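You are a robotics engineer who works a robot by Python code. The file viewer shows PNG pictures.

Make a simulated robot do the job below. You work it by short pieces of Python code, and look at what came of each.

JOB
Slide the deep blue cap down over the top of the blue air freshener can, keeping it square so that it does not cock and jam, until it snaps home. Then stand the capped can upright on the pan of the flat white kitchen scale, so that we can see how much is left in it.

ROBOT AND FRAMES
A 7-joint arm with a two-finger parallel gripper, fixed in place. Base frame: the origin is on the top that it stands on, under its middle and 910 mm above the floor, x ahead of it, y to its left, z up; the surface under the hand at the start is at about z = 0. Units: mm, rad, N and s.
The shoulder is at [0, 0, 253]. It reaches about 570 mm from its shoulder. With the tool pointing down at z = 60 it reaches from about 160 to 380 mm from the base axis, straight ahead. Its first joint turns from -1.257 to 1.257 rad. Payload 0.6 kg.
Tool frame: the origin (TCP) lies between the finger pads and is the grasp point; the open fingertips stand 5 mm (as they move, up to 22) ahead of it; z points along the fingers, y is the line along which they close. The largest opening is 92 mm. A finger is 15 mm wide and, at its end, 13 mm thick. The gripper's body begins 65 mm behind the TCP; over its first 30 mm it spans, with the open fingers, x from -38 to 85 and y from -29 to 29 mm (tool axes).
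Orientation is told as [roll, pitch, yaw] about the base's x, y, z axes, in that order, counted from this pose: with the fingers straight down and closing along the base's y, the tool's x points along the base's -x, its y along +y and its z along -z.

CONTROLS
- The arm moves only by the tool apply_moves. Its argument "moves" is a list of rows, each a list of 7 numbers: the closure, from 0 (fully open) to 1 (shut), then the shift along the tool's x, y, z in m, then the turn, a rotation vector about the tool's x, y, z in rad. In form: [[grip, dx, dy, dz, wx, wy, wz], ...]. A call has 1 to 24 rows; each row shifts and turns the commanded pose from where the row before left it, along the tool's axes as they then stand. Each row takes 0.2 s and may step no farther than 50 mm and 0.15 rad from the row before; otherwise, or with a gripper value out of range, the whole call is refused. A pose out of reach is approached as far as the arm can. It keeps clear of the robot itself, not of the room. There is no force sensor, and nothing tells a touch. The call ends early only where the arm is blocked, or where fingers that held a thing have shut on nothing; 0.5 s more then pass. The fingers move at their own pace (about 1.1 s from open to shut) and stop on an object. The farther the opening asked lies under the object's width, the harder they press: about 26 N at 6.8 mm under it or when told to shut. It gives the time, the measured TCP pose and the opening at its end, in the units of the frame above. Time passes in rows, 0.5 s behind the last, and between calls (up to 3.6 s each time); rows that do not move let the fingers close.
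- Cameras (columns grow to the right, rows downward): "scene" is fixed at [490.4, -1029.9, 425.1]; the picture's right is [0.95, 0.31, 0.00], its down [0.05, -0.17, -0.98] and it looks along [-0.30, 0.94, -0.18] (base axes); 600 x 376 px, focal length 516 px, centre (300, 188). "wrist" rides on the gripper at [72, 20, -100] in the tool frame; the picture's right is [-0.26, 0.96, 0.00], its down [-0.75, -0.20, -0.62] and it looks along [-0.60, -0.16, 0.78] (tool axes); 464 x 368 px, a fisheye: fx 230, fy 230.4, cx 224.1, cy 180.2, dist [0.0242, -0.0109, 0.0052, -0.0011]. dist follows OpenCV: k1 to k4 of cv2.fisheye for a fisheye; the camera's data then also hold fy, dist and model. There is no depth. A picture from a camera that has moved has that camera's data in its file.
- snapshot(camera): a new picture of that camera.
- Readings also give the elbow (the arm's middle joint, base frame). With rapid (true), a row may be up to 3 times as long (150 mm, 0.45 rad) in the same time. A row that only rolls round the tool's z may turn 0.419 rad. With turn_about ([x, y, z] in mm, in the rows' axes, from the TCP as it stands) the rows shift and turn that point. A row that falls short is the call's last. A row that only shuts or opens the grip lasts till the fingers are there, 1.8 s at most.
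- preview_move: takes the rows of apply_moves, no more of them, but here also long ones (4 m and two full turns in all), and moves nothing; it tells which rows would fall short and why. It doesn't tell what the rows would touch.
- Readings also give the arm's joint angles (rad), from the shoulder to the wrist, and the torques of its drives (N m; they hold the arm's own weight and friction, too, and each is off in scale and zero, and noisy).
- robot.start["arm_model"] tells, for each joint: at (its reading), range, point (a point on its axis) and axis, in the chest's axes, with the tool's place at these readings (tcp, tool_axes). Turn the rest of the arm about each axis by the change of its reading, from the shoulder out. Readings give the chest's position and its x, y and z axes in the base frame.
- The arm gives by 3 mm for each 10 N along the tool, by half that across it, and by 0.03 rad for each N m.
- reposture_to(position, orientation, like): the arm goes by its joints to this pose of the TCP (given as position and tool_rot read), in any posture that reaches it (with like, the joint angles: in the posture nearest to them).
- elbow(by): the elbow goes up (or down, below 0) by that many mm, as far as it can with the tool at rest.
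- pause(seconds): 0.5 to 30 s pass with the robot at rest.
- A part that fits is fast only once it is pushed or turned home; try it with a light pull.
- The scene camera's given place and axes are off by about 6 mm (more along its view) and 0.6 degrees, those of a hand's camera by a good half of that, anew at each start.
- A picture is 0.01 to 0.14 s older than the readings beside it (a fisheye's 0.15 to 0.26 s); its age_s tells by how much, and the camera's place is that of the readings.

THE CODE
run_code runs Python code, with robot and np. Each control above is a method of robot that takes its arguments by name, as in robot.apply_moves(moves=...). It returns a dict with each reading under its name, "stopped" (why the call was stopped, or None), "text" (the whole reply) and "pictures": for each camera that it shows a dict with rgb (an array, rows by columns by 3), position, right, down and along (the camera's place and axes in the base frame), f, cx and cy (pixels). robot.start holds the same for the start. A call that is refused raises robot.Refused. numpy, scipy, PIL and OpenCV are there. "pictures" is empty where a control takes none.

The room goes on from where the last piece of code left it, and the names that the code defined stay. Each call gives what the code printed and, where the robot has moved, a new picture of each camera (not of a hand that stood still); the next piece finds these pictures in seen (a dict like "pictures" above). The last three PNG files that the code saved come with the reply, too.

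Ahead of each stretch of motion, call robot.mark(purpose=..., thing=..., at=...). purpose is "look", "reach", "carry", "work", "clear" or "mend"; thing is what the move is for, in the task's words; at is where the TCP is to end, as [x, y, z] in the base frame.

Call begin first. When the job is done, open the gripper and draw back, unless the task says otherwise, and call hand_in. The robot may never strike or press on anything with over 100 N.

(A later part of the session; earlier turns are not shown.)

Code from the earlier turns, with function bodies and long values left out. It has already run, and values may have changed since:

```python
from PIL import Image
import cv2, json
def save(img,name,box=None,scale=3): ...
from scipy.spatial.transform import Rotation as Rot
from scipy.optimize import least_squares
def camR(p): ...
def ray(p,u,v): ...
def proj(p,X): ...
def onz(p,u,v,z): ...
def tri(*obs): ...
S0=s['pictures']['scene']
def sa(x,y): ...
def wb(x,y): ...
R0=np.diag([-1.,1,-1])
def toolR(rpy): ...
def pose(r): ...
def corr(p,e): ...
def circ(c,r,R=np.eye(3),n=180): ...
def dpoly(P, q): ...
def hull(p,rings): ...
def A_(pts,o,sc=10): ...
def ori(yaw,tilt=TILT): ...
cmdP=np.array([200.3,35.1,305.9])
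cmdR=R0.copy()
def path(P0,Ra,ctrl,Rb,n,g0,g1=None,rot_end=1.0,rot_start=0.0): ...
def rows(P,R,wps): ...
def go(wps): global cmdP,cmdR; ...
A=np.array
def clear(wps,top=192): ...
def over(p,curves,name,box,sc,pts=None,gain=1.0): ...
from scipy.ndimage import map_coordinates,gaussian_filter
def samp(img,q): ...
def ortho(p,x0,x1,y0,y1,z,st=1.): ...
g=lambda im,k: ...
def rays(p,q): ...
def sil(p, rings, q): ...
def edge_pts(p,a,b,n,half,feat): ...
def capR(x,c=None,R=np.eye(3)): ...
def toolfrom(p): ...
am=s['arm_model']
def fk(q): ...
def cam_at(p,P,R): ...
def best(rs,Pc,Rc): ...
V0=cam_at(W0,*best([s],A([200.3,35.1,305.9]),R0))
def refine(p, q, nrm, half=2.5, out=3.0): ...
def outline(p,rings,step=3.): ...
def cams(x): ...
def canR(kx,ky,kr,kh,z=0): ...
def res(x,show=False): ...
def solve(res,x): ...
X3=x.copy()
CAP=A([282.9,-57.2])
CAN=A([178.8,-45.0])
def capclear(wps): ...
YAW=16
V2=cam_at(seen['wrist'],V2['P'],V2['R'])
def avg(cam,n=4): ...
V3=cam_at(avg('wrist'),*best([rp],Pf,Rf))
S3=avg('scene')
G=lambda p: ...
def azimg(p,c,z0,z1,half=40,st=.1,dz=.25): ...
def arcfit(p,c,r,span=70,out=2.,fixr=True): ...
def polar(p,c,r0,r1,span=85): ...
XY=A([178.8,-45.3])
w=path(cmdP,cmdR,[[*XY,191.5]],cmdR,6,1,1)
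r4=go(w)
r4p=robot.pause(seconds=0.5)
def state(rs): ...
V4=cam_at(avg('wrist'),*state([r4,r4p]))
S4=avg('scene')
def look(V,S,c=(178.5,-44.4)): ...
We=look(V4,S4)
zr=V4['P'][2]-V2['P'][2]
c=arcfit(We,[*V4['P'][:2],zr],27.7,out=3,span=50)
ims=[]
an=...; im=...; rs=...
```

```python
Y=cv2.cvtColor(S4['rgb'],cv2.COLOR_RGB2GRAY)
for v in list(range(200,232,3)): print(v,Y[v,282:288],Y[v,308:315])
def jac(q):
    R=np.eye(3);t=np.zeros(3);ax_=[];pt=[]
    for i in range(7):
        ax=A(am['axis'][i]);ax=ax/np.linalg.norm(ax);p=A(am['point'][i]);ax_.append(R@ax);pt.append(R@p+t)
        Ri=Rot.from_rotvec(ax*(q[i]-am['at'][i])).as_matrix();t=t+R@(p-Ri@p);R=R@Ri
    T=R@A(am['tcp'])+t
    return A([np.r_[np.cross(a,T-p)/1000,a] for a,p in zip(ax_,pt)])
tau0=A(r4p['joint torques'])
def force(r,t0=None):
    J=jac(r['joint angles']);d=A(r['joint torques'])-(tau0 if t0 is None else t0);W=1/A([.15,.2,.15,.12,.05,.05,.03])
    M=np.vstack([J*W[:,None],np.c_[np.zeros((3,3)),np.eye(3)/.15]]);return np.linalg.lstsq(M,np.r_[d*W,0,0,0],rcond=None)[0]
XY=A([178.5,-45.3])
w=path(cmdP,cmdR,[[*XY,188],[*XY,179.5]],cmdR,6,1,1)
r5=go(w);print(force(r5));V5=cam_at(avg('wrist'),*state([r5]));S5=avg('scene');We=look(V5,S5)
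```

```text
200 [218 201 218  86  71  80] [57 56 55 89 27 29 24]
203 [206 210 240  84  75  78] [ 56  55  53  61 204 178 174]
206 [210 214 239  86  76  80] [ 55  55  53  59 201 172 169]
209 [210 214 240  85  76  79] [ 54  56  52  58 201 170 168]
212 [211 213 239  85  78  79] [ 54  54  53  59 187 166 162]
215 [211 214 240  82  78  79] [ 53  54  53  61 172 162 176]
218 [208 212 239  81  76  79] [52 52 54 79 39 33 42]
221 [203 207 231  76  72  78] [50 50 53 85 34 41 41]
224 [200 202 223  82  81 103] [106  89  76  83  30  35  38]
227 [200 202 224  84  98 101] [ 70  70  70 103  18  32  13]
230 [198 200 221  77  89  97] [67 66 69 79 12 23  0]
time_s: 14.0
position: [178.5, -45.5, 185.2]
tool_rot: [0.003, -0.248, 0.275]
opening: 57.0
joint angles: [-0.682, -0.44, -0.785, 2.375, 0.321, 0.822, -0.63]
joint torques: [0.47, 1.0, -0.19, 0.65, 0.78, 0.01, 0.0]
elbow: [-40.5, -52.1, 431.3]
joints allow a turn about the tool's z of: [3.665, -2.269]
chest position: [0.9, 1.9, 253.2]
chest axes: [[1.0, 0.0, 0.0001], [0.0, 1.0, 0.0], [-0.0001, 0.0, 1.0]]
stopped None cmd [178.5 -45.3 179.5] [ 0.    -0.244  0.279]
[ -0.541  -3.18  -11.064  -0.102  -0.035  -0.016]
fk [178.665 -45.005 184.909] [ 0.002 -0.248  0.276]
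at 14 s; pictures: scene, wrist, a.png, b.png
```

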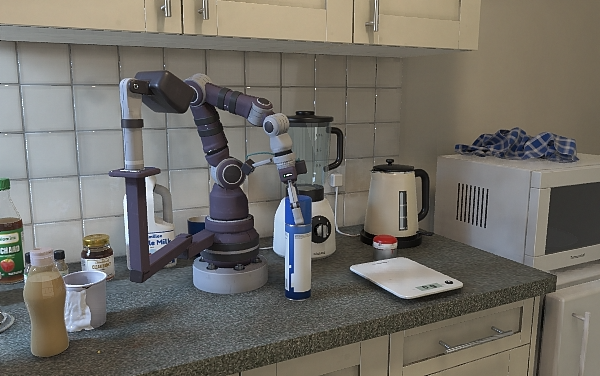

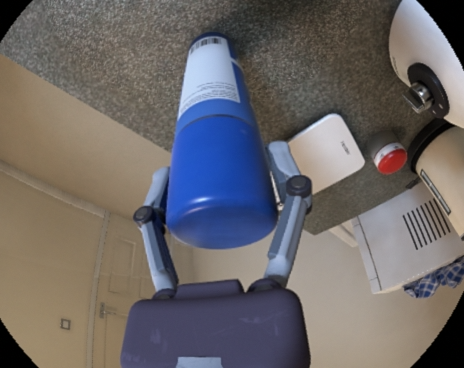

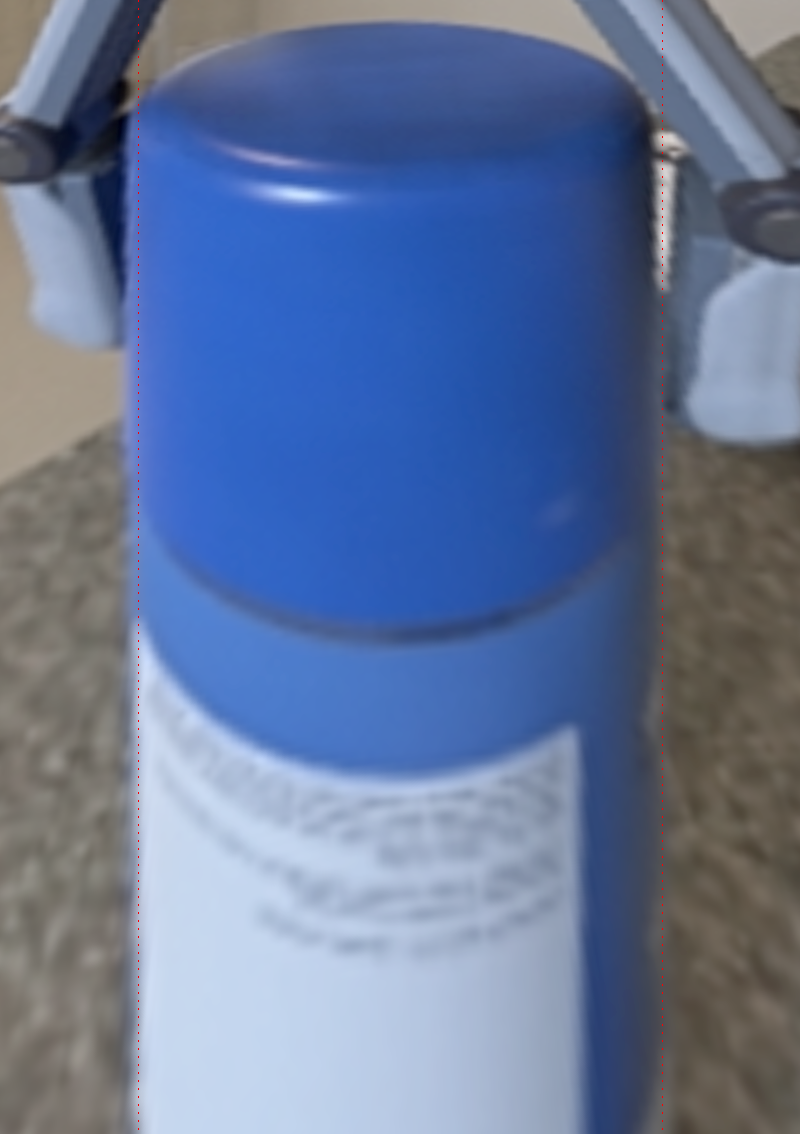

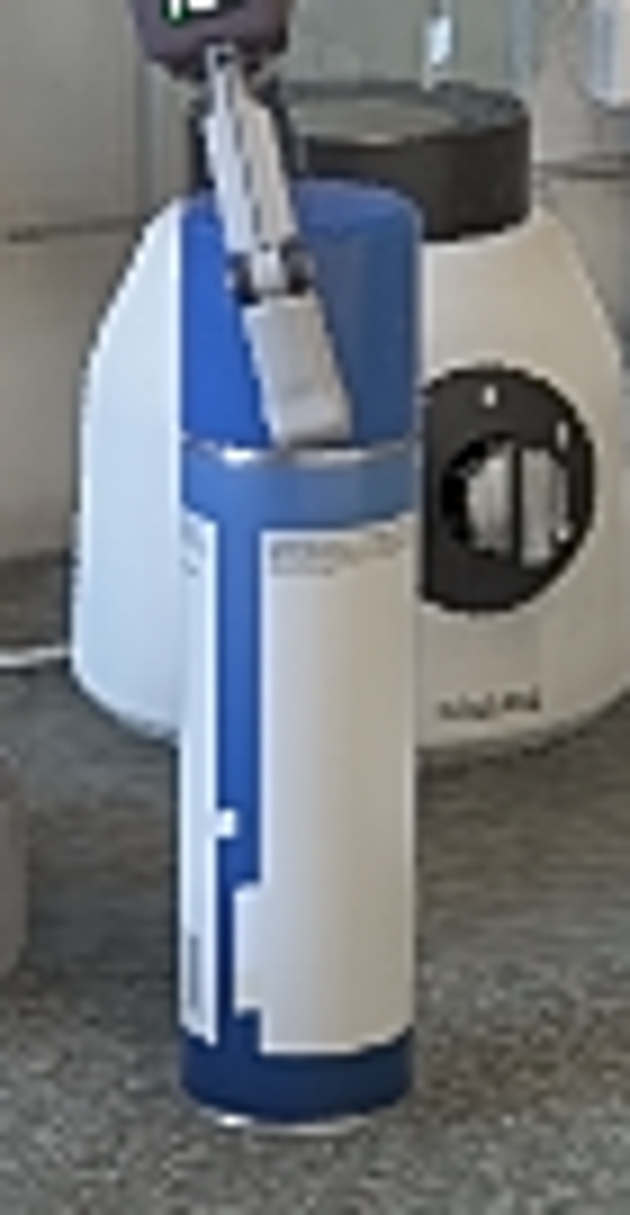

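```python
PC=A([178.9,-45.0]);Rv=ori(YAW,0)
w=[(1,A([*XY,183.5]),cmdR),(0.22,A([*XY,183.5]),cmdR)]
w+=path(w[-1][1],cmdR,[[*XY,215],[*PC,246]],Rv,5,.22,.22)
w+=[(0.83,w[-1][1],Rv)]
w2=path(w[-1][1],Rv,[[*PC,233],[*PC,226]],Rv,7,.83,.83)
print(robot.preview_move(moves=rows(cmdP,cmdR,w+w2))['text'])
robot.mark(purpose='reach',thing='top of the deep blue cap',at=[*PC,246])
r6=go(w)
assert r6['stopped'] is None and r6['opening']<22
tau0=A(r6['joint torques']);V6=cam_at(avg('wrist'),*state([r6]));S6=avg('scene')
robot.mark(purpose='work',thing='deep blue cap',at=[*PC,233])
r7=go(w2);print(force(r7));V7=cam_at(avg('wrist'),*state([r7]));S7=avg('scene');We=look(V7,S7)
save(np.hstack([g(S['rgb'][160:245,275:322],.8) for S in(S5,S6,S7)]),'c.png',None,10)
```

```text
every row is in reach
time_s: 17.2
position: [178.8, -43.9, 246.1]
tool_rot: [0.002, 0.0, 0.276]
opening: 15.2
joint angles: [-0.602, -0.178, -0.625, 1.897, 0.525, 1.363, -0.806]
joint torques: [-0.04, -1.1, 0.35, -1.38, 0.02, 0.0, 0.02]
elbow: [-7.1, -20.2, 440.8]
joints allow a turn about the tool's z of: [4.014, -2.443]
chest position: [0.9, 1.9, 253.2]
chest axes: [[1.0, 0.0, 0.0], [0.0, 1.0, 0.0], [0.0, 0.0, 1.0]]
stopped None cmd [178.9 -45.  246. ] [0.    0.    0.279]
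fk [178.851 -44.864 245.945] [0.    0.001 0.275]
time_s: 19.0
position: [179.2, -45.0, 237.6]
tool_rot: [0.005, -0.001, 0.276]
opening: 17.0
joint angles: [-0.635, -0.18, -0.677, 1.941, 0.443, 1.318, -0.742]
joint torques: [-0.83, 2.24, 0.08, 2.84, -0.2, -0.63, 0.08]
elbow: [-4.6, -20.9, 444.4]
joints allow a turn about the tool's z of: [3.84, -2.269]
chest position: [0.9, 1.9, 253.2]
chest axes: [[1.0, 0.0, 0.0002], [0.0, 1.0, 0.0], [-0.0002, 0.0, 1.0]]
stopped None cmd [178.9 -45.  226. ] [0.    0.    0.279]
[  4.694   2.046 -27.668  -0.102   0.035  -0.065]
fk [180.043 -44.455 236.782] [ 0.005 -0.002  0.277]
at 19 s; pictures: scene, wrist, a.png, b.png, c.png
```

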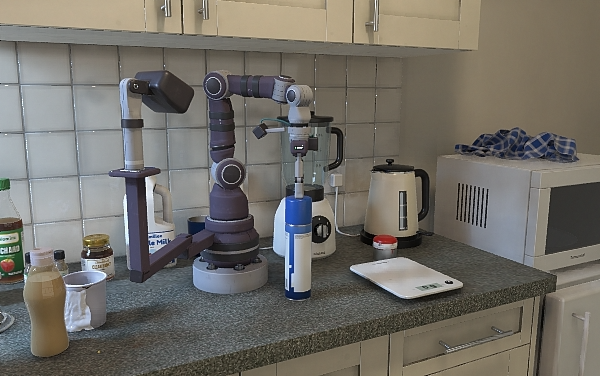

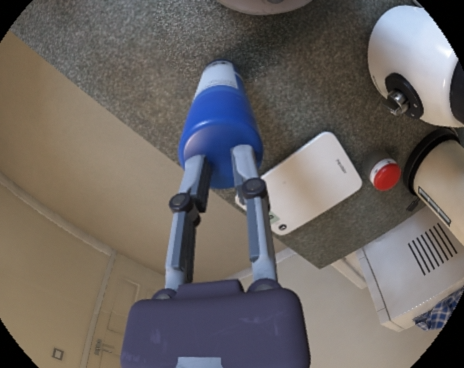

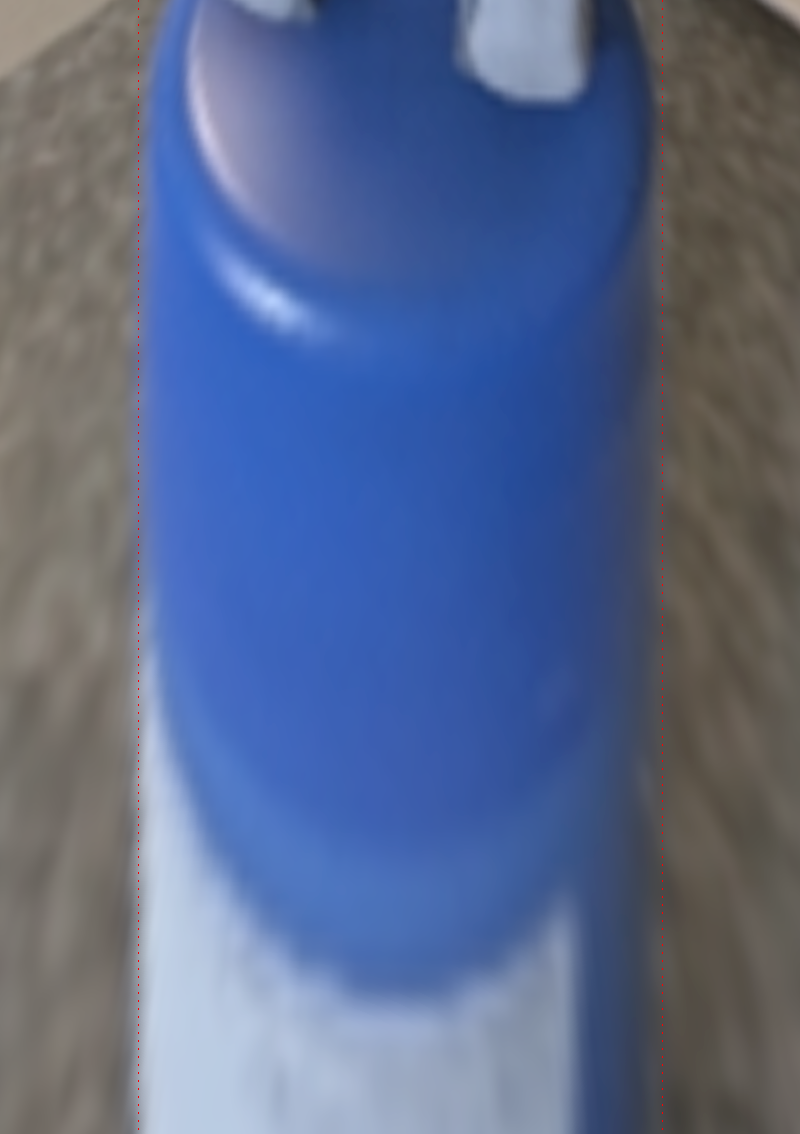

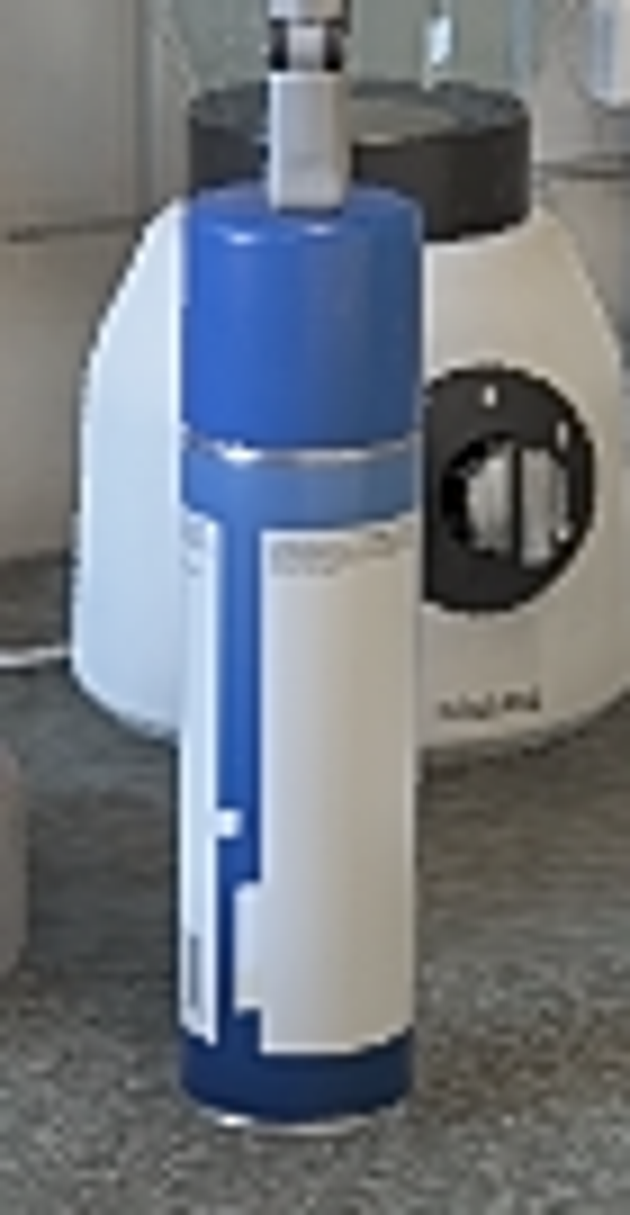

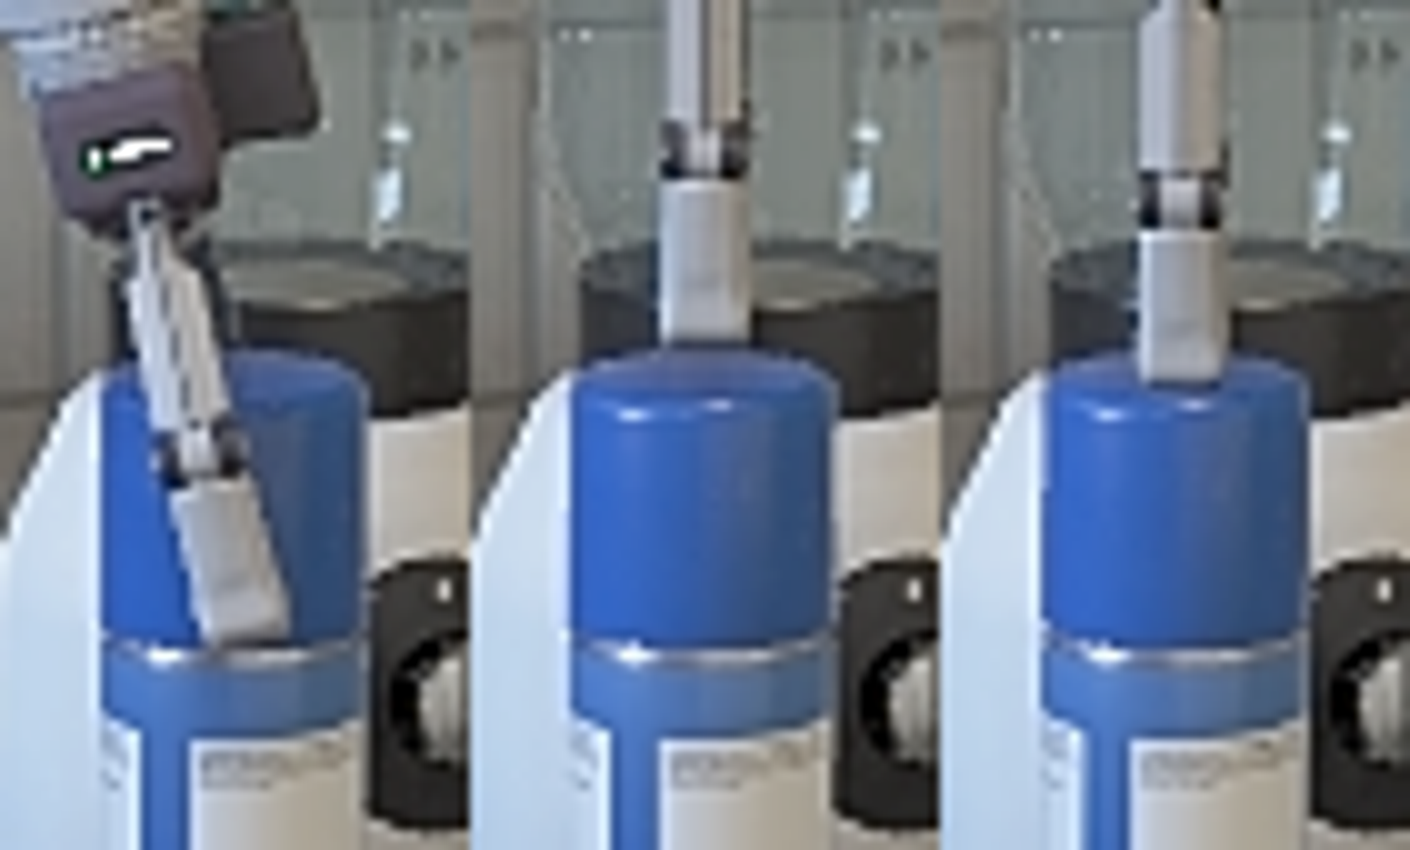

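```python
gr=lambda S:cv2.cvtColor(S['rgb'],cv2.COLOR_RGB2GRAY)
save(np.vstack([np.hstack([g(S['rgb'][214:236,280:316],.8) for S in pr]) for pr in((S3,S4),(S5,S6),(S7,S0))]),'a.png',None,18)
for nm,S in(('4',S4),('5',S5),('6',S6),('7',S7)):
    print(nm);print(S['rgb'][220:228,285:313:2,0])
save(np.hstack([g(V['rgb'][50:200,170:275],.8) for V in(V6,V7)]),'b.png',None,7)
for nm,S in(('0',S0),('5',S5),('6',S6),('7',S7)):
    print(nm,[gr(S)[v,284:287].tolist() for v in(203,208,213,218,227,240,265,285)])
```

```text
4
[[ 50  38  35  34  32  96  73  64  54  33  33  32  34  74]
 [ 49  38  35  33  31  24  38  32  30  29  31  31  33  78]
 [120  40  33  34  31  29  31  31  30  30  31  30  32  54]
 [108 106  99  29  26  30  30  30  27  28  28  28  85  68]
 [ 60  82 176 242 169  53  51  52  78  80 106 107  85  79]
 [ 62  67 108 229 138  96 109 152 154 152 106  69  46  96]
 [ 55  66  72 144  86  62  72 100  92  78  62  56  55  94]
 [ 52  60  62  69  64  64  64  70  66  66  56  52  54  96]]
5
[[ 41  34  32  32  22 162 152 154 162 102  33  32  36  71]
 [ 39  34  31  32  24 177 154 156 156 102  32  31  33  72]
 [ 42  36  32  32  28 182 152 143 118  99  33  30  34  75]
 [110  40  31  30  32 124 107  86  80  67  30  31  34  53]
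 [ 55  84  56  29  30  64  64  46  25  23  27  63  84  84]
 [ 60  58 121 242 140  84  81 124 160 152 121  74  56  96]
 [ 54  66  72 144  97  66  76 111 113 100  60  56  56  95]
 [ 50  58  60  70  66  58  58  64  64  67  58  52  53  70]]
6
[[ 30  35  36  36  34  34  34  37  36  35  32  34  36  91]
 [ 30  36  35  36  34  33  34  37  36  35  32  34  35  94]
 [ 32  38  35  35  35  32  34  36  36  36  32  33  35  60]
 [ 58  41  33  34  37  34  36  36  36  35  32  31  59  46]
 [ 52  87 108 152  34  37  35  33  32  32  59  84  88  75]
 [ 61  63 136 239 152  92 106 141 140 161 107  66  52  64]
 [ 54  68  79 142  86  69  82 105  98  84  56  58  57  64]
 [ 52  61  66  74  69  71  70  74  71  70  58  54  55  64]]
7
[[ 49  37  36  36  34  34  35  38  37  36  34  33  34  76]
 [ 46  38  38  36  36  33  34  37  36  36  32  32  34  78]
 [142  40  38  37  35  33  34  36  36  36  32  32  34  62]
 [104  60  38  34  37  34  35  37  36  36  32  32  33 102]
 [108  82 136 124  35  36  36  34  33  32  31  68 100  95]
 [ 62  70 116 239 177  90  99 140 143 161 124  75  60  89]
 [ 58  66  70 136  82  69  76 106  97  82  67  58  58  87]
 [ 57  60  65  74  70  70  70  75  71  70  63  55  54  88]]
0 [[200, 199, 196], [203, 203, 203], [203, 204, 202], [204, 206, 231], [204, 89, 105], [191, 186, 201], [98, 214, 198], [39, 177, 97]]
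5 [[241, 74, 70], [225, 76, 73], [224, 75, 75], [221, 73, 74], [225, 82, 95], [193, 186, 198], [50, 222, 198], [34, 177, 103]]
6 [[222, 74, 81], [224, 71, 79], [201, 69, 79], [194, 65, 78], [205, 85, 100], [192, 193, 201], [99, 217, 200], [84, 167, 97]]
7 [[232, 133, 75], [235, 135, 76], [240, 85, 79], [237, 82, 77], [221, 88, 99], [193, 180, 200], [45, 226, 201], [34, 185, 96]]
at 19 s; pictures: a.png, b.png
```

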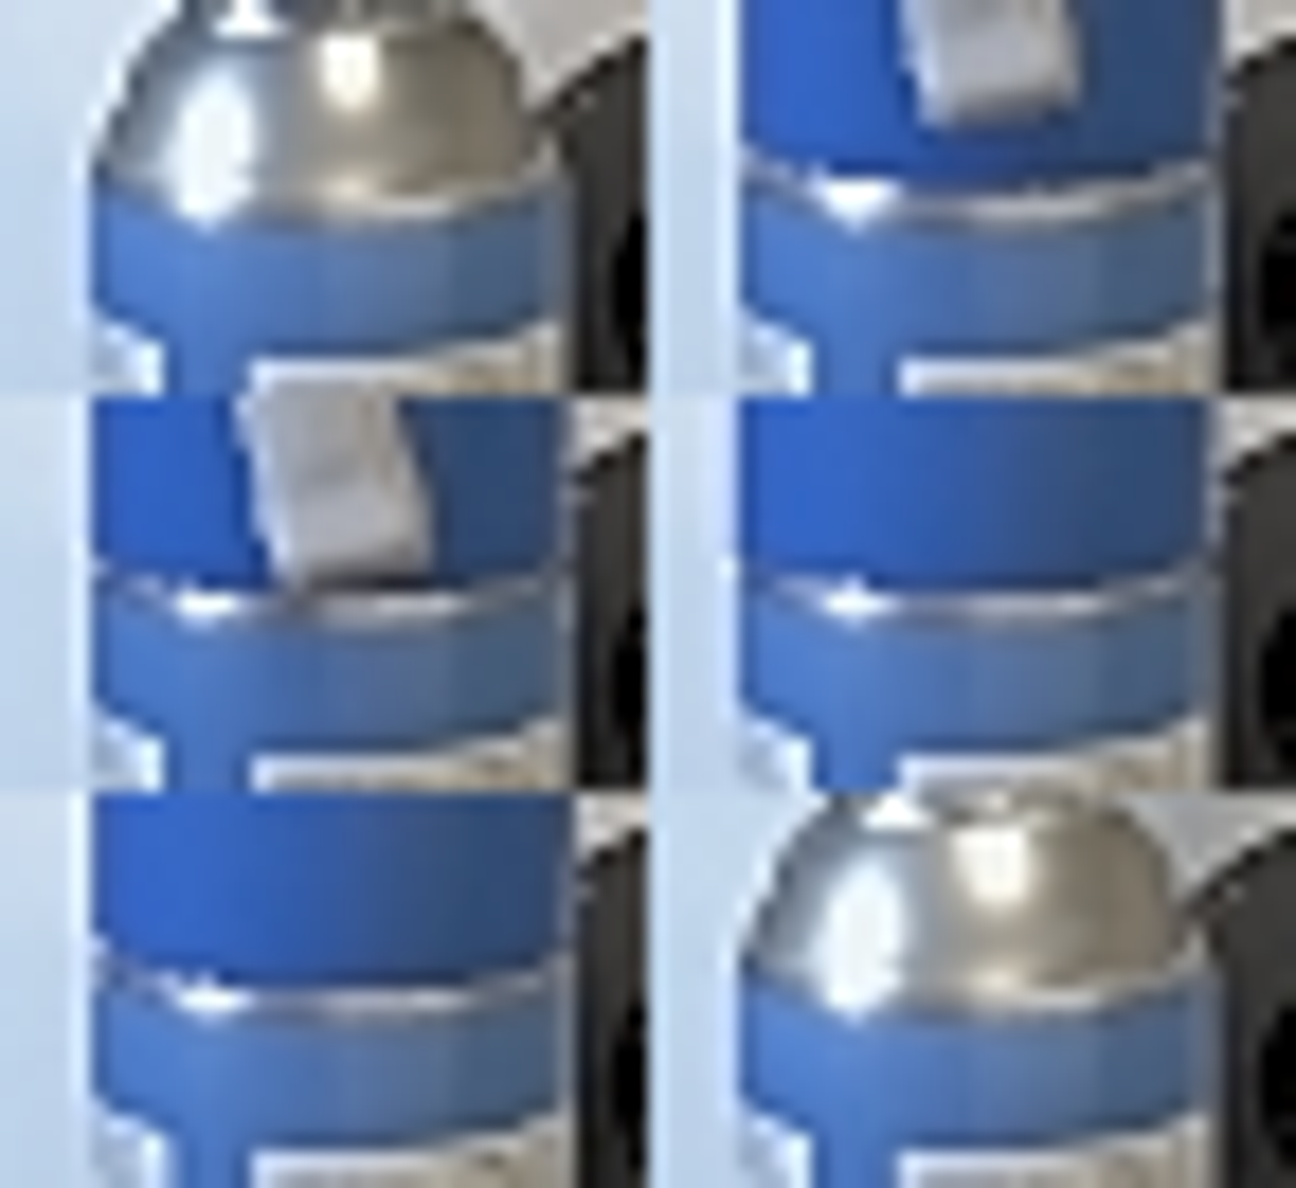

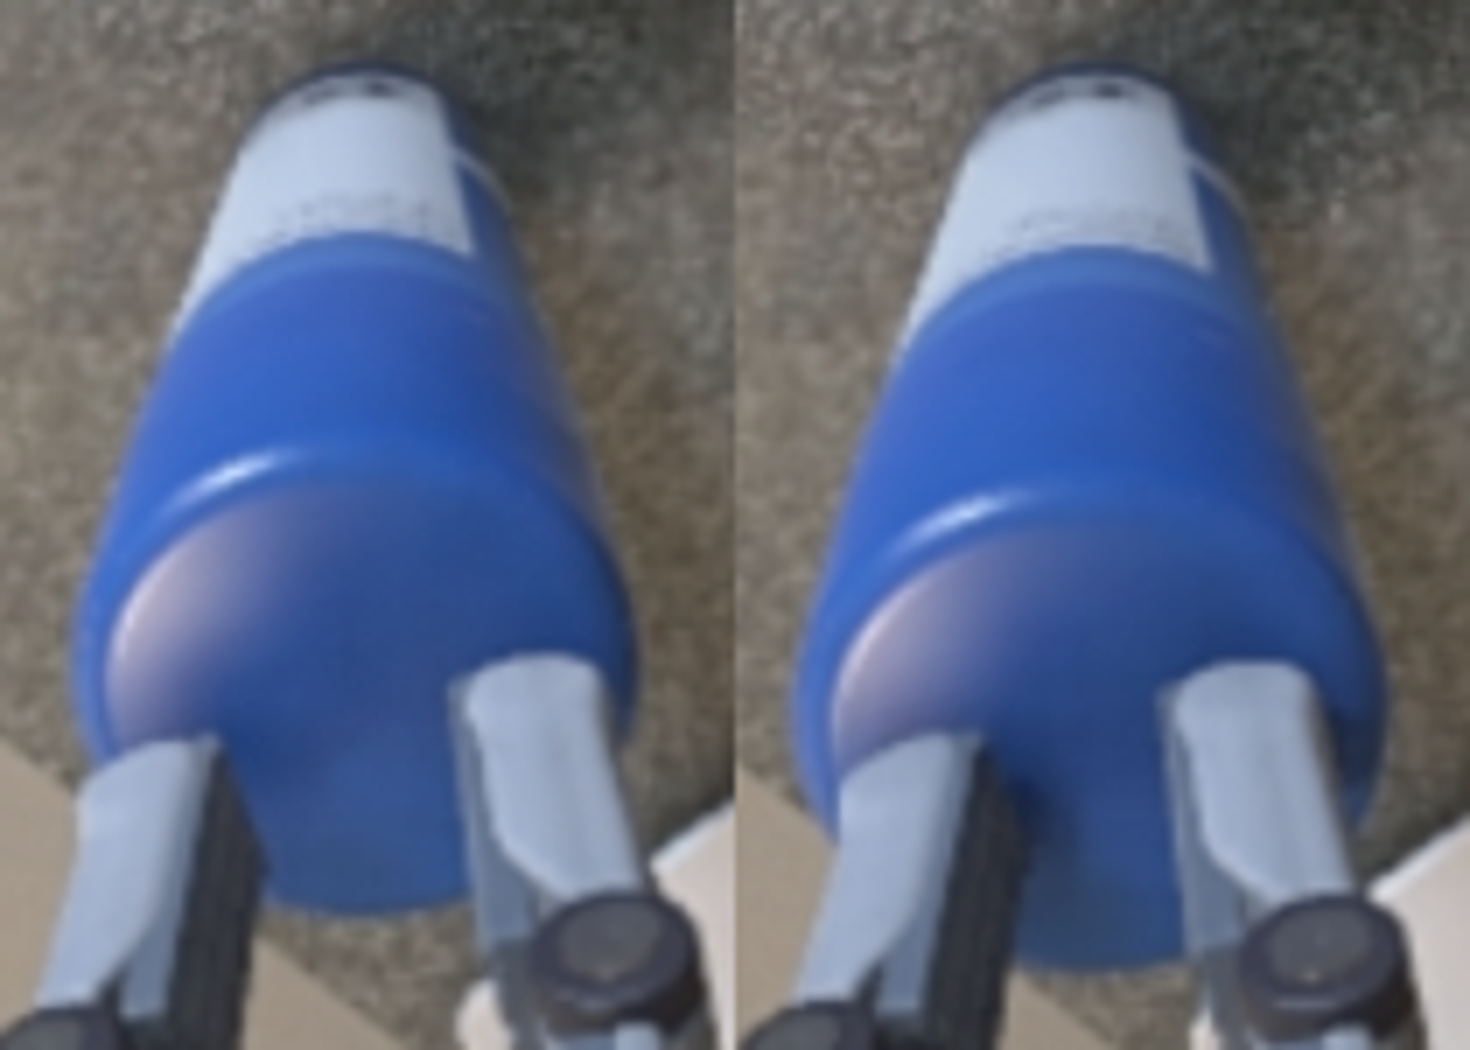

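```python
w=path(cmdP,cmdR,[[177.9,-45.3,222]],cmdR,3,.83,.83)
r8=go(w);print(force(r8));V8=cam_at(avg('wrist'),*state([r8]));S8=avg('scene')
save(np.hstack([g(S['rgb'][180:245,278:318],.8) for S in(S6,S7,S8)]),'c.png',None,12)
```

```text
time_s: 19.9
position: [179.6, -44.6, 237.3]
tool_rot: [0.0, 0.001, 0.274]
opening: 15.3
joint angles: [-0.627, -0.178, -0.663, 1.939, 0.457, 1.321, -0.749]
joint torques: [-0.27, -0.95, 0.59, -0.84, 0.06, -0.1, 0.02]
elbow: [-4.6, -20.9, 444.4]
joints allow a turn about the tool's z of: [3.84, -2.443]
chest position: [0.9, 1.9, 253.2]
chest axes: [[1.0, 0.0, 0.0], [0.0, 1.0, 0.0], [0.0, 0.0, 1.0]]
stopped in row 3: the arm was blocked; the commanded pose is now the measured one
stopped stopped in row 3: the arm was blocked; the commanded pose is now the measured one cmd [177.9 -45.3 222. ] [0.    0.    0.279]
[-0.134  0.653 -2.922 -0.15  -0.1   -0.007]
fk [179.622 -44.432 237.265] [0.001 0.002 0.276]
at 20 s; pictures: scene, wrist, c.png
```

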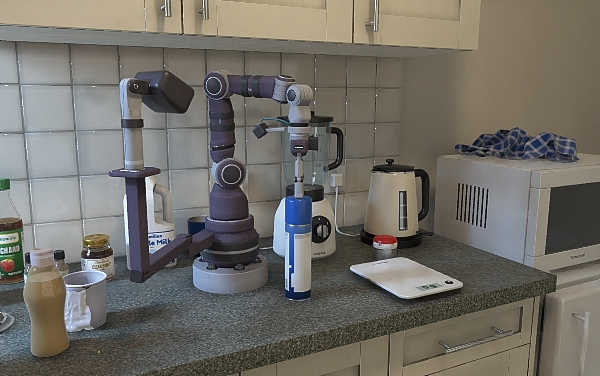

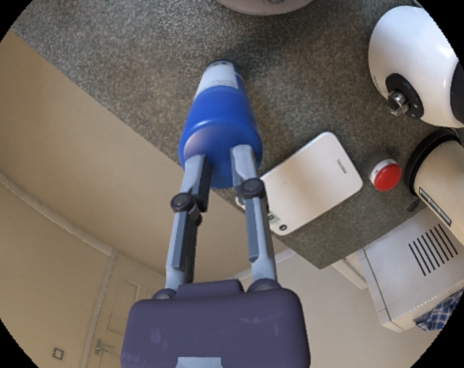

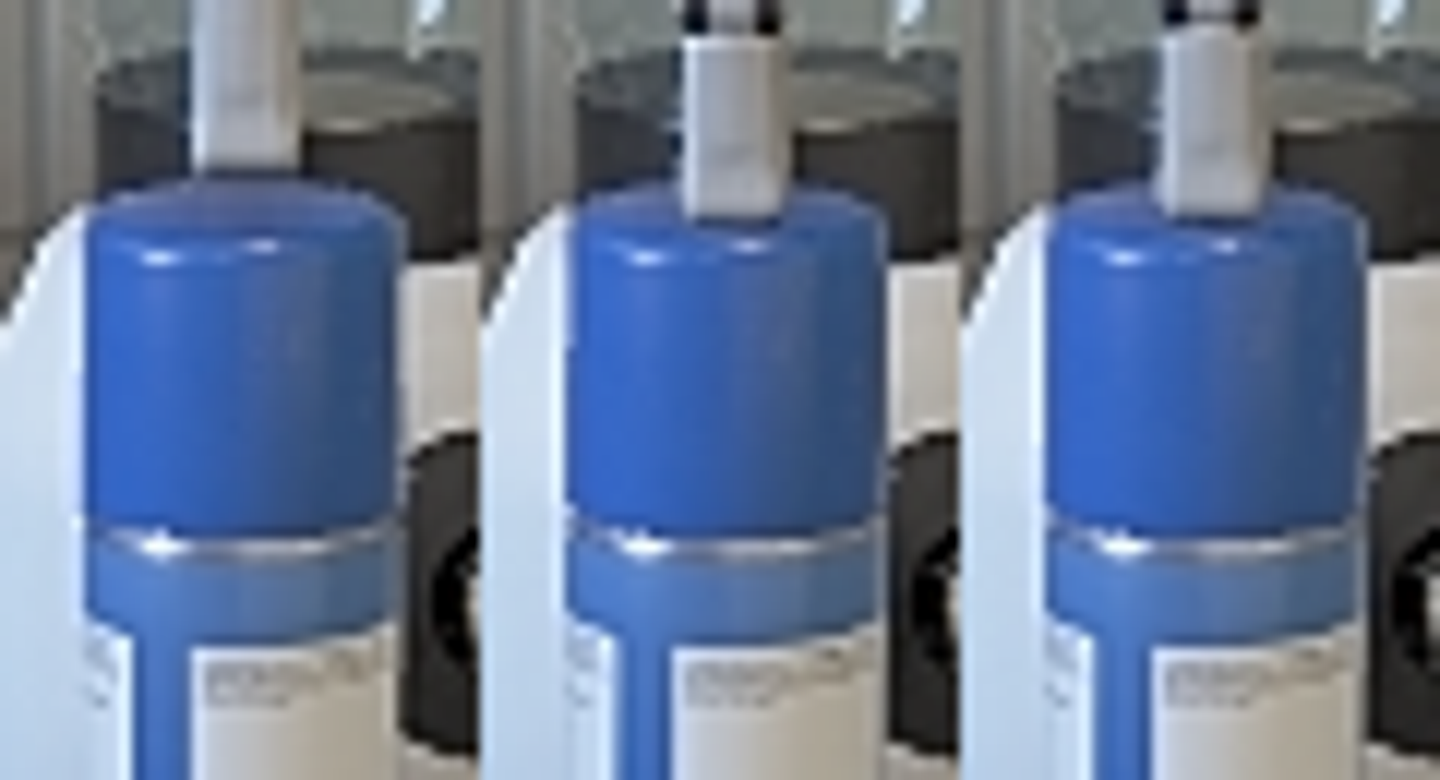

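```python
cmdP=A([179.6,-44.5,236.5]);cmdR=toolR([0.001,0.001,0.277])
robot.mark(purpose='reach',thing='deep blue cap',at=[178.6,-45.0,190])
w=[(0.83,cmdP+[0,0,4],cmdR),(0.2,cmdP+[0,0,4],cmdR)]
r9=go(w);Pm,Rm=state([r9]);print(Pm-cmdP)
assert r9['opening']>68 and np.linalg.norm(Pm-cmdP)<2
XY=A([178.6,-45.0])
w=path(cmdP,cmdR,[[*XY,220],[*XY,190]],ori(YAW),6,.2,.2,rot_end=.8)
w.append((1.,w[-1][1],w[-1][2]))
r10=go(w);V10=cam_at(avg('wrist'),*state([r10]));S10=avg('scene');tau0=A(r10['joint torques'])
assert r10['stopped'] is None and 52<r10['opening']<60
robot.mark(purpose='work',thing='deep blue cap (light pull)',at=[*XY,202])
w=path(cmdP,cmdR,[[*XY,202]],cmdR,5,1,1)
r11=go(w);print(force(r11));V11=cam_at(avg('wrist'),*state([r11]));S11=avg('scene');We=look(V11,S11)
save(np.hstack([g(S['rgb'][175:310,272:324],.8) for S in(S10,S11)]),'b.png',None,9)
```

```text
time_s: 21.2
position: [179.7, -44.9, 240.0]
tool_rot: [0.0, 0.001, 0.274]
opening: 73.5
joint angles: [-0.616, -0.178, -0.648, 1.923, 0.476, 1.337, -0.766]
joint torques: [0.02, -1.05, 0.33, -1.36, -0.01, -0.01, 0.02]
elbow: [-4.6, -19.0, 443.6]
joints allow a turn about the tool's z of: [4.014, -2.443]
chest position: [0.9, 1.9, 253.2]
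chest axes: [[1.0, 0.0, 0.0], [0.0, 1.0, 0.0], [0.0, 0.0, 1.0]]
stopped None cmd [179.6 -44.5 240.5] [0.001 0.001 0.277]
fk [179.606 -44.366 240.59 ] [0.001 0.001 0.277]
[0.02  0.054 0.002]
time_s: 24.0
position: [178.3, -44.2, 189.7]
tool_rot: [0.001, -0.246, 0.275]
opening: 56.8
joint angles: [-0.651, -0.436, -0.752, 2.353, 0.314, 0.855, -0.628]
joint torques: [0.01, -0.28, 0.78, -1.4, -0.04, -0.15, 0.02]
elbow: [-41.7, -53.6, 433.1]
joints allow a turn about the tool's z of: [3.665, -2.269]
chest position: [0.9, 1.9, 253.2]
chest axes: [[1.0, 0.0, 0.0], [0.0, 1.0, 0.0], [0.0, 0.0, 1.0]]
stopped None cmd [178.6 -45.  190. ] [ 0.    -0.244  0.279]
fk [178.996 -44.541 190.104] [ 0.002 -0.246  0.277]
time_s: 25.4
position: [178.5, -43.9, 202.5]
tool_rot: [0.001, -0.246, 0.276]
opening: 56.8
joint angles: [-0.63, -0.456, -0.702, 2.307, 0.349, 0.923, -0.637]
joint torques: [0.38, -0.99, 1.23, -2.02, -0.09, -0.13, 0.02]
elbow: [-46.0, -49.9, 433.2]
joints allow a turn about the tool's z of: [3.665, -2.269]
chest position: [0.9, 1.9, 253.2]
chest axes: [[1.0, 0.0, 0.0], [0.0, 1.0, 0.0], [0.0, 0.0, 1.0]]
stopped None cmd [178.6 -45.  202. ] [ 0.    -0.244  0.279]
[-1.993  0.1    4.73  -0.021 -0.137 -0.013]
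fk [178.865 -44.728 202.077] [ 0.002 -0.246  0.276]
at 25 s; pictures: scene, wrist, a.png, b.png
```

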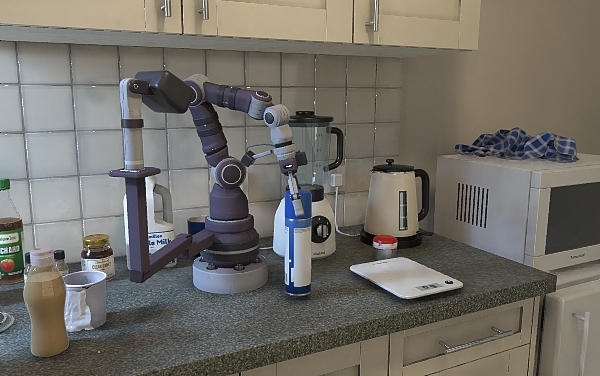

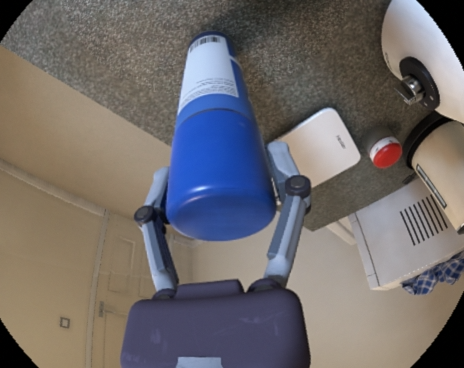

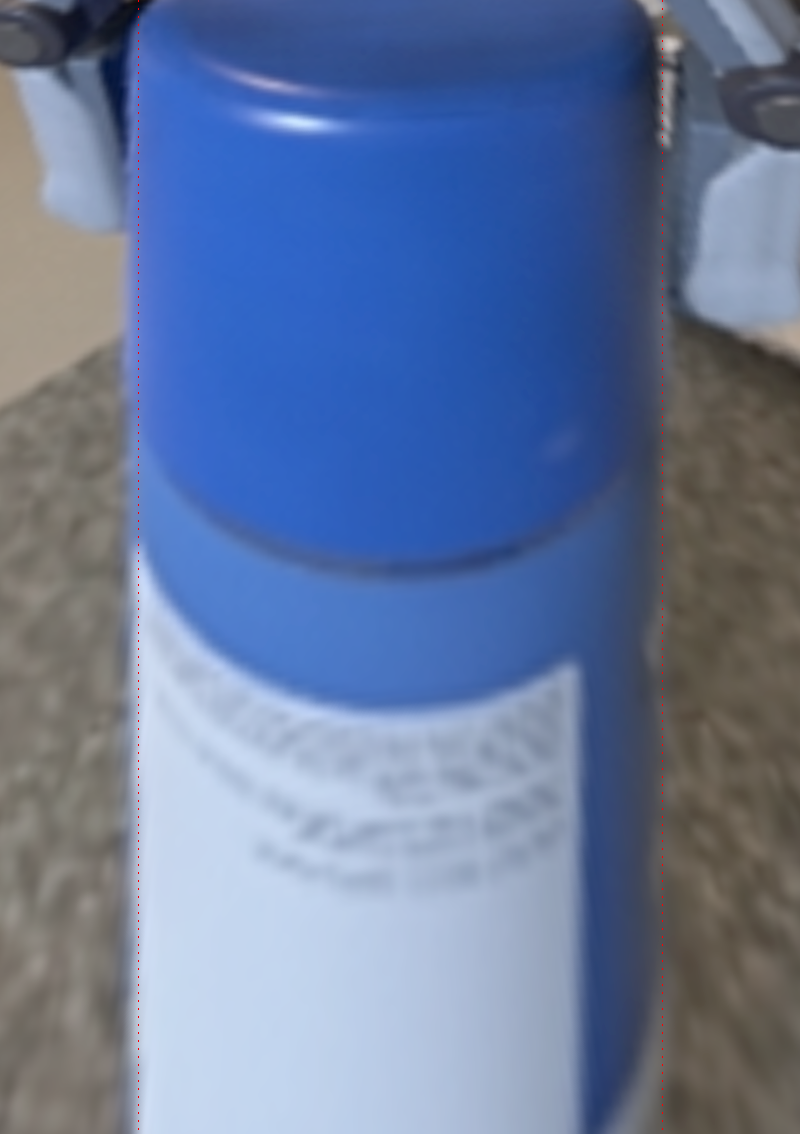

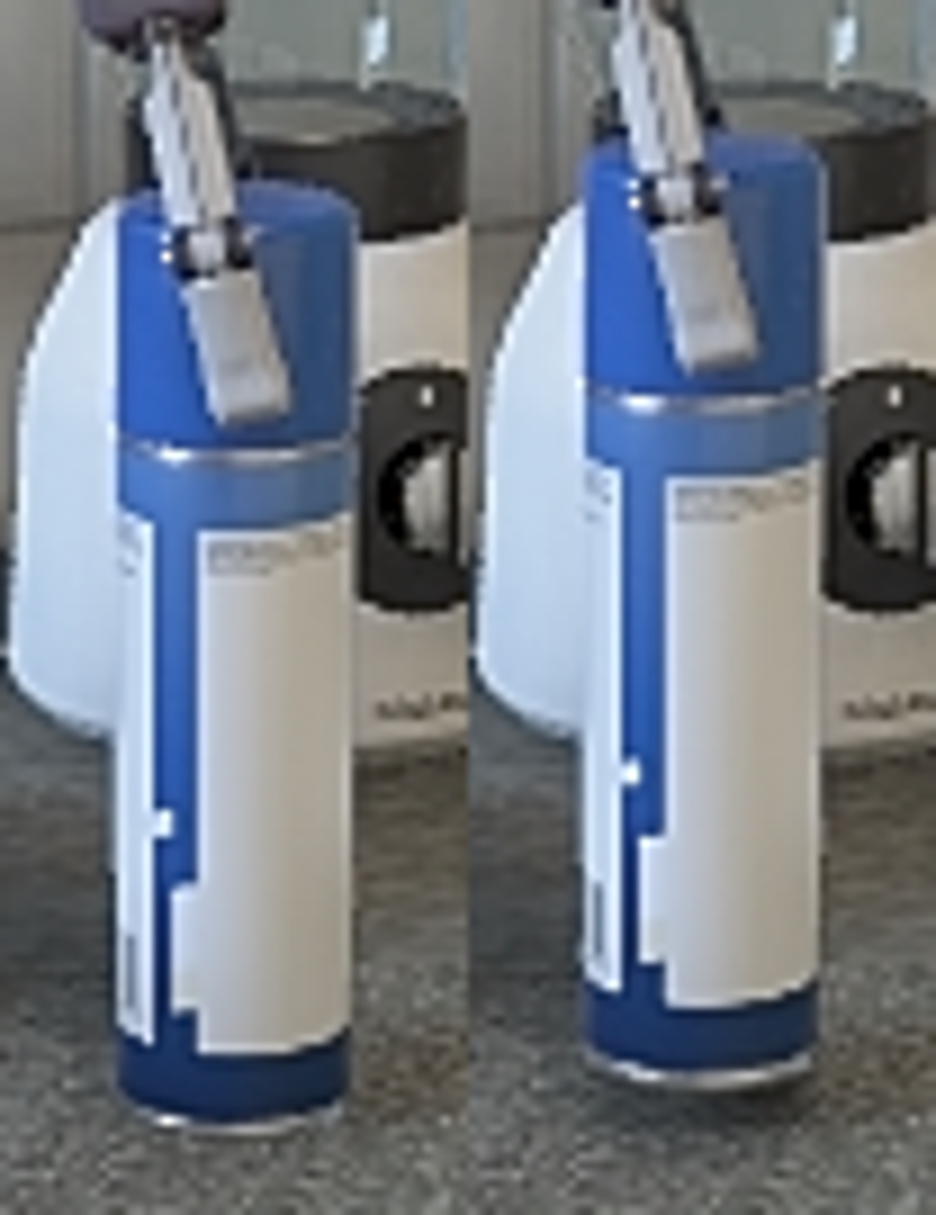

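```python
ims=[]
TG=A([367,124.])
for V in(V0,V8):
    o=ortho(corr(V,X3[6:12]),220,540,-50,290,18.7,.5).copy()
    cv2.circle(o,(int((TG[0]-220)*2),int((TG[1]+50)*2)),55,(255,0,0),1);ims.append(o[::-1])
Image.fromarray(np.hstack(ims)).save('a.png')
w=path(cmdP,cmdR,[[182,-42,250],[290,55,235],[*TG,245],[*TG,215]],ori(18),19,1,1)
w+=path(w[-1][1],w[-1][2],[[*TG,208]],w[-1][2],4,1,1)
print(A([p for _,p,_ in w]).round(0).T)
print(robot.preview_move(moves=rows(cmdP,cmdR,w))['text'])
print(robot.preview_move(moves=rows(cmdP,cmdR,[w[-1],(1,A([360,122,250.]),ori(18)),(1,A([340,115,275.]),ori(18)),(1,A([280,95,300.]),ori(18))]))['text'])
```

```text
[[179. 181. 186. 193. 203. 216. 233. 251. 270. 290. 308. 325. 339. 350. 358. 363. 366. 367. 367. 367. 367. 367. 367.]
 [-44. -43. -39. -32. -23. -11.   3.  20.  37.  55.  71.  86.  99. 108. 116. 120. 123. 124. 124. 124. 124. 124. 124.]
 [206. 212. 218. 223. 228. 232. 235. 237. 238. 238. 237. 236. 234. 231. 228. 225. 221. 218. 215. 214. 212. 209. 208.]]
every row is in reach
every row is in reach
at 25 s; pictures: scene, wrist, a.png
```

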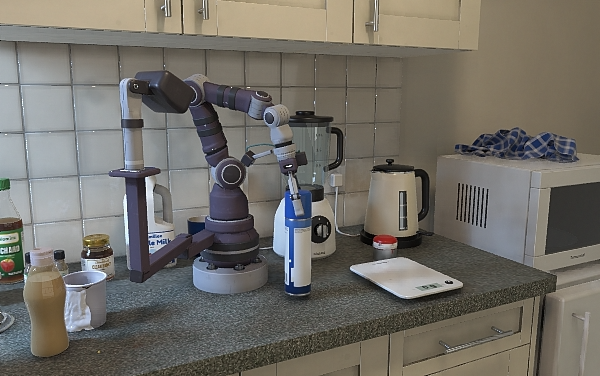

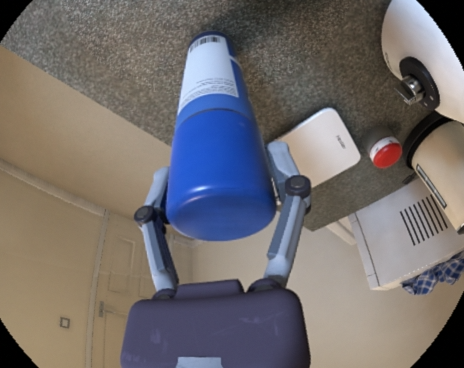

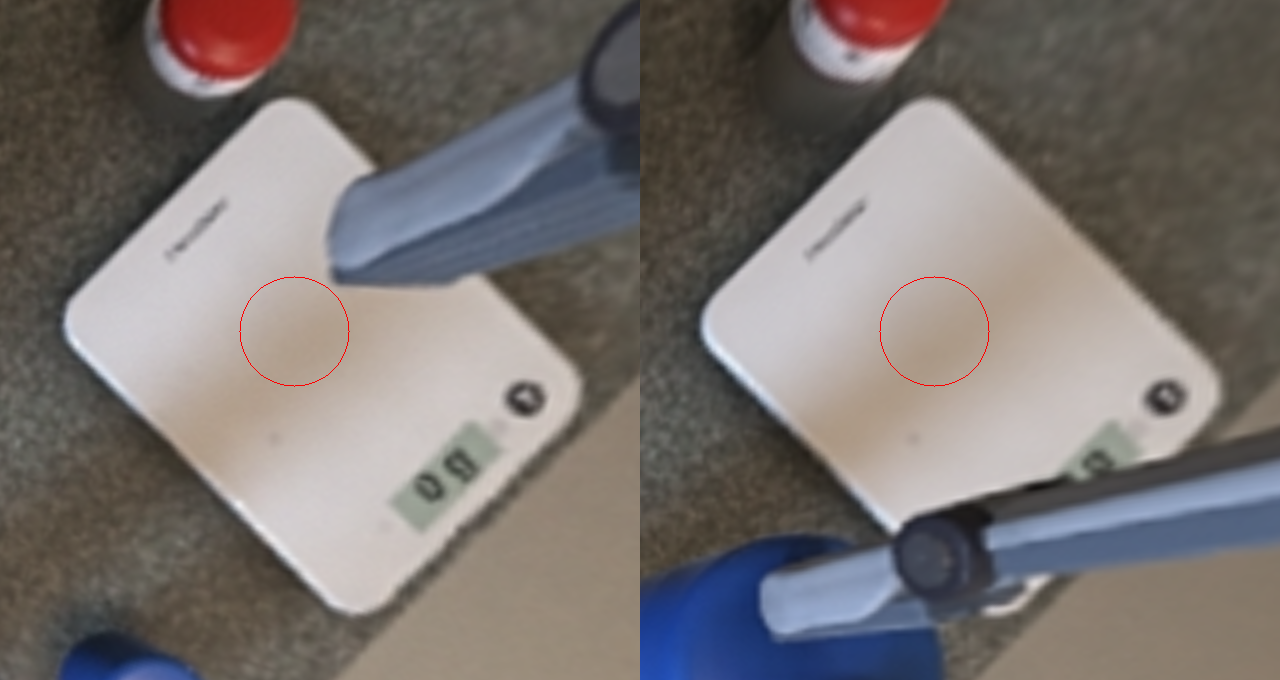

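```python
TG=A([368,123.])
w=path(cmdP,cmdR,[[182,-42,250],[290,55,235],[*TG,248],[*TG,213]],ori(18),19,1,1)
w+=[(1,A([*TG,z]),ori(18)) for z in(211,209.3,208)]
robot.mark(purpose='carry',thing='capped air freshener can',at=[*TG,208])
r12=go(w);V12=cam_at(avg('wrist'),*state([r12]));S12=avg('scene')
save(g(S12['rgb'],.85),'a.png',(340,155,475,310),8)
save(g(V12['rgb'],.85),'b.png',(120,0,330,260),4.5)
```

```text
time_s: 30.2
position: [369.0, 123.3, 208.7]
tool_rot: [0.004, -0.249, 0.305]
opening: 56.8
joint angles: [-0.293, 0.876, -0.119, 0.644, -0.538, 1.346, 0.461]
joint torques: [-0.37, -5.28, -0.05, -1.8, 0.04, -0.29, 0.03]
elbow: [153.3, 47.7, 359.1]
joints allow a turn about the tool's z of: [3.665, -3.665]
chest position: [0.9, 1.9, 253.2]
chest axes: [[1.0, 0.0, 0.0], [0.0, 1.0, 0.0], [0.0, 0.0, 1.0]]
stopped None cmd [368. 123. 208.] [ 0.    -0.244  0.314]
fk [368.893 123.536 209.224] [ 0.004 -0.248  0.308]
at 30 s; pictures: scene, wrist, a.png, b.png
```

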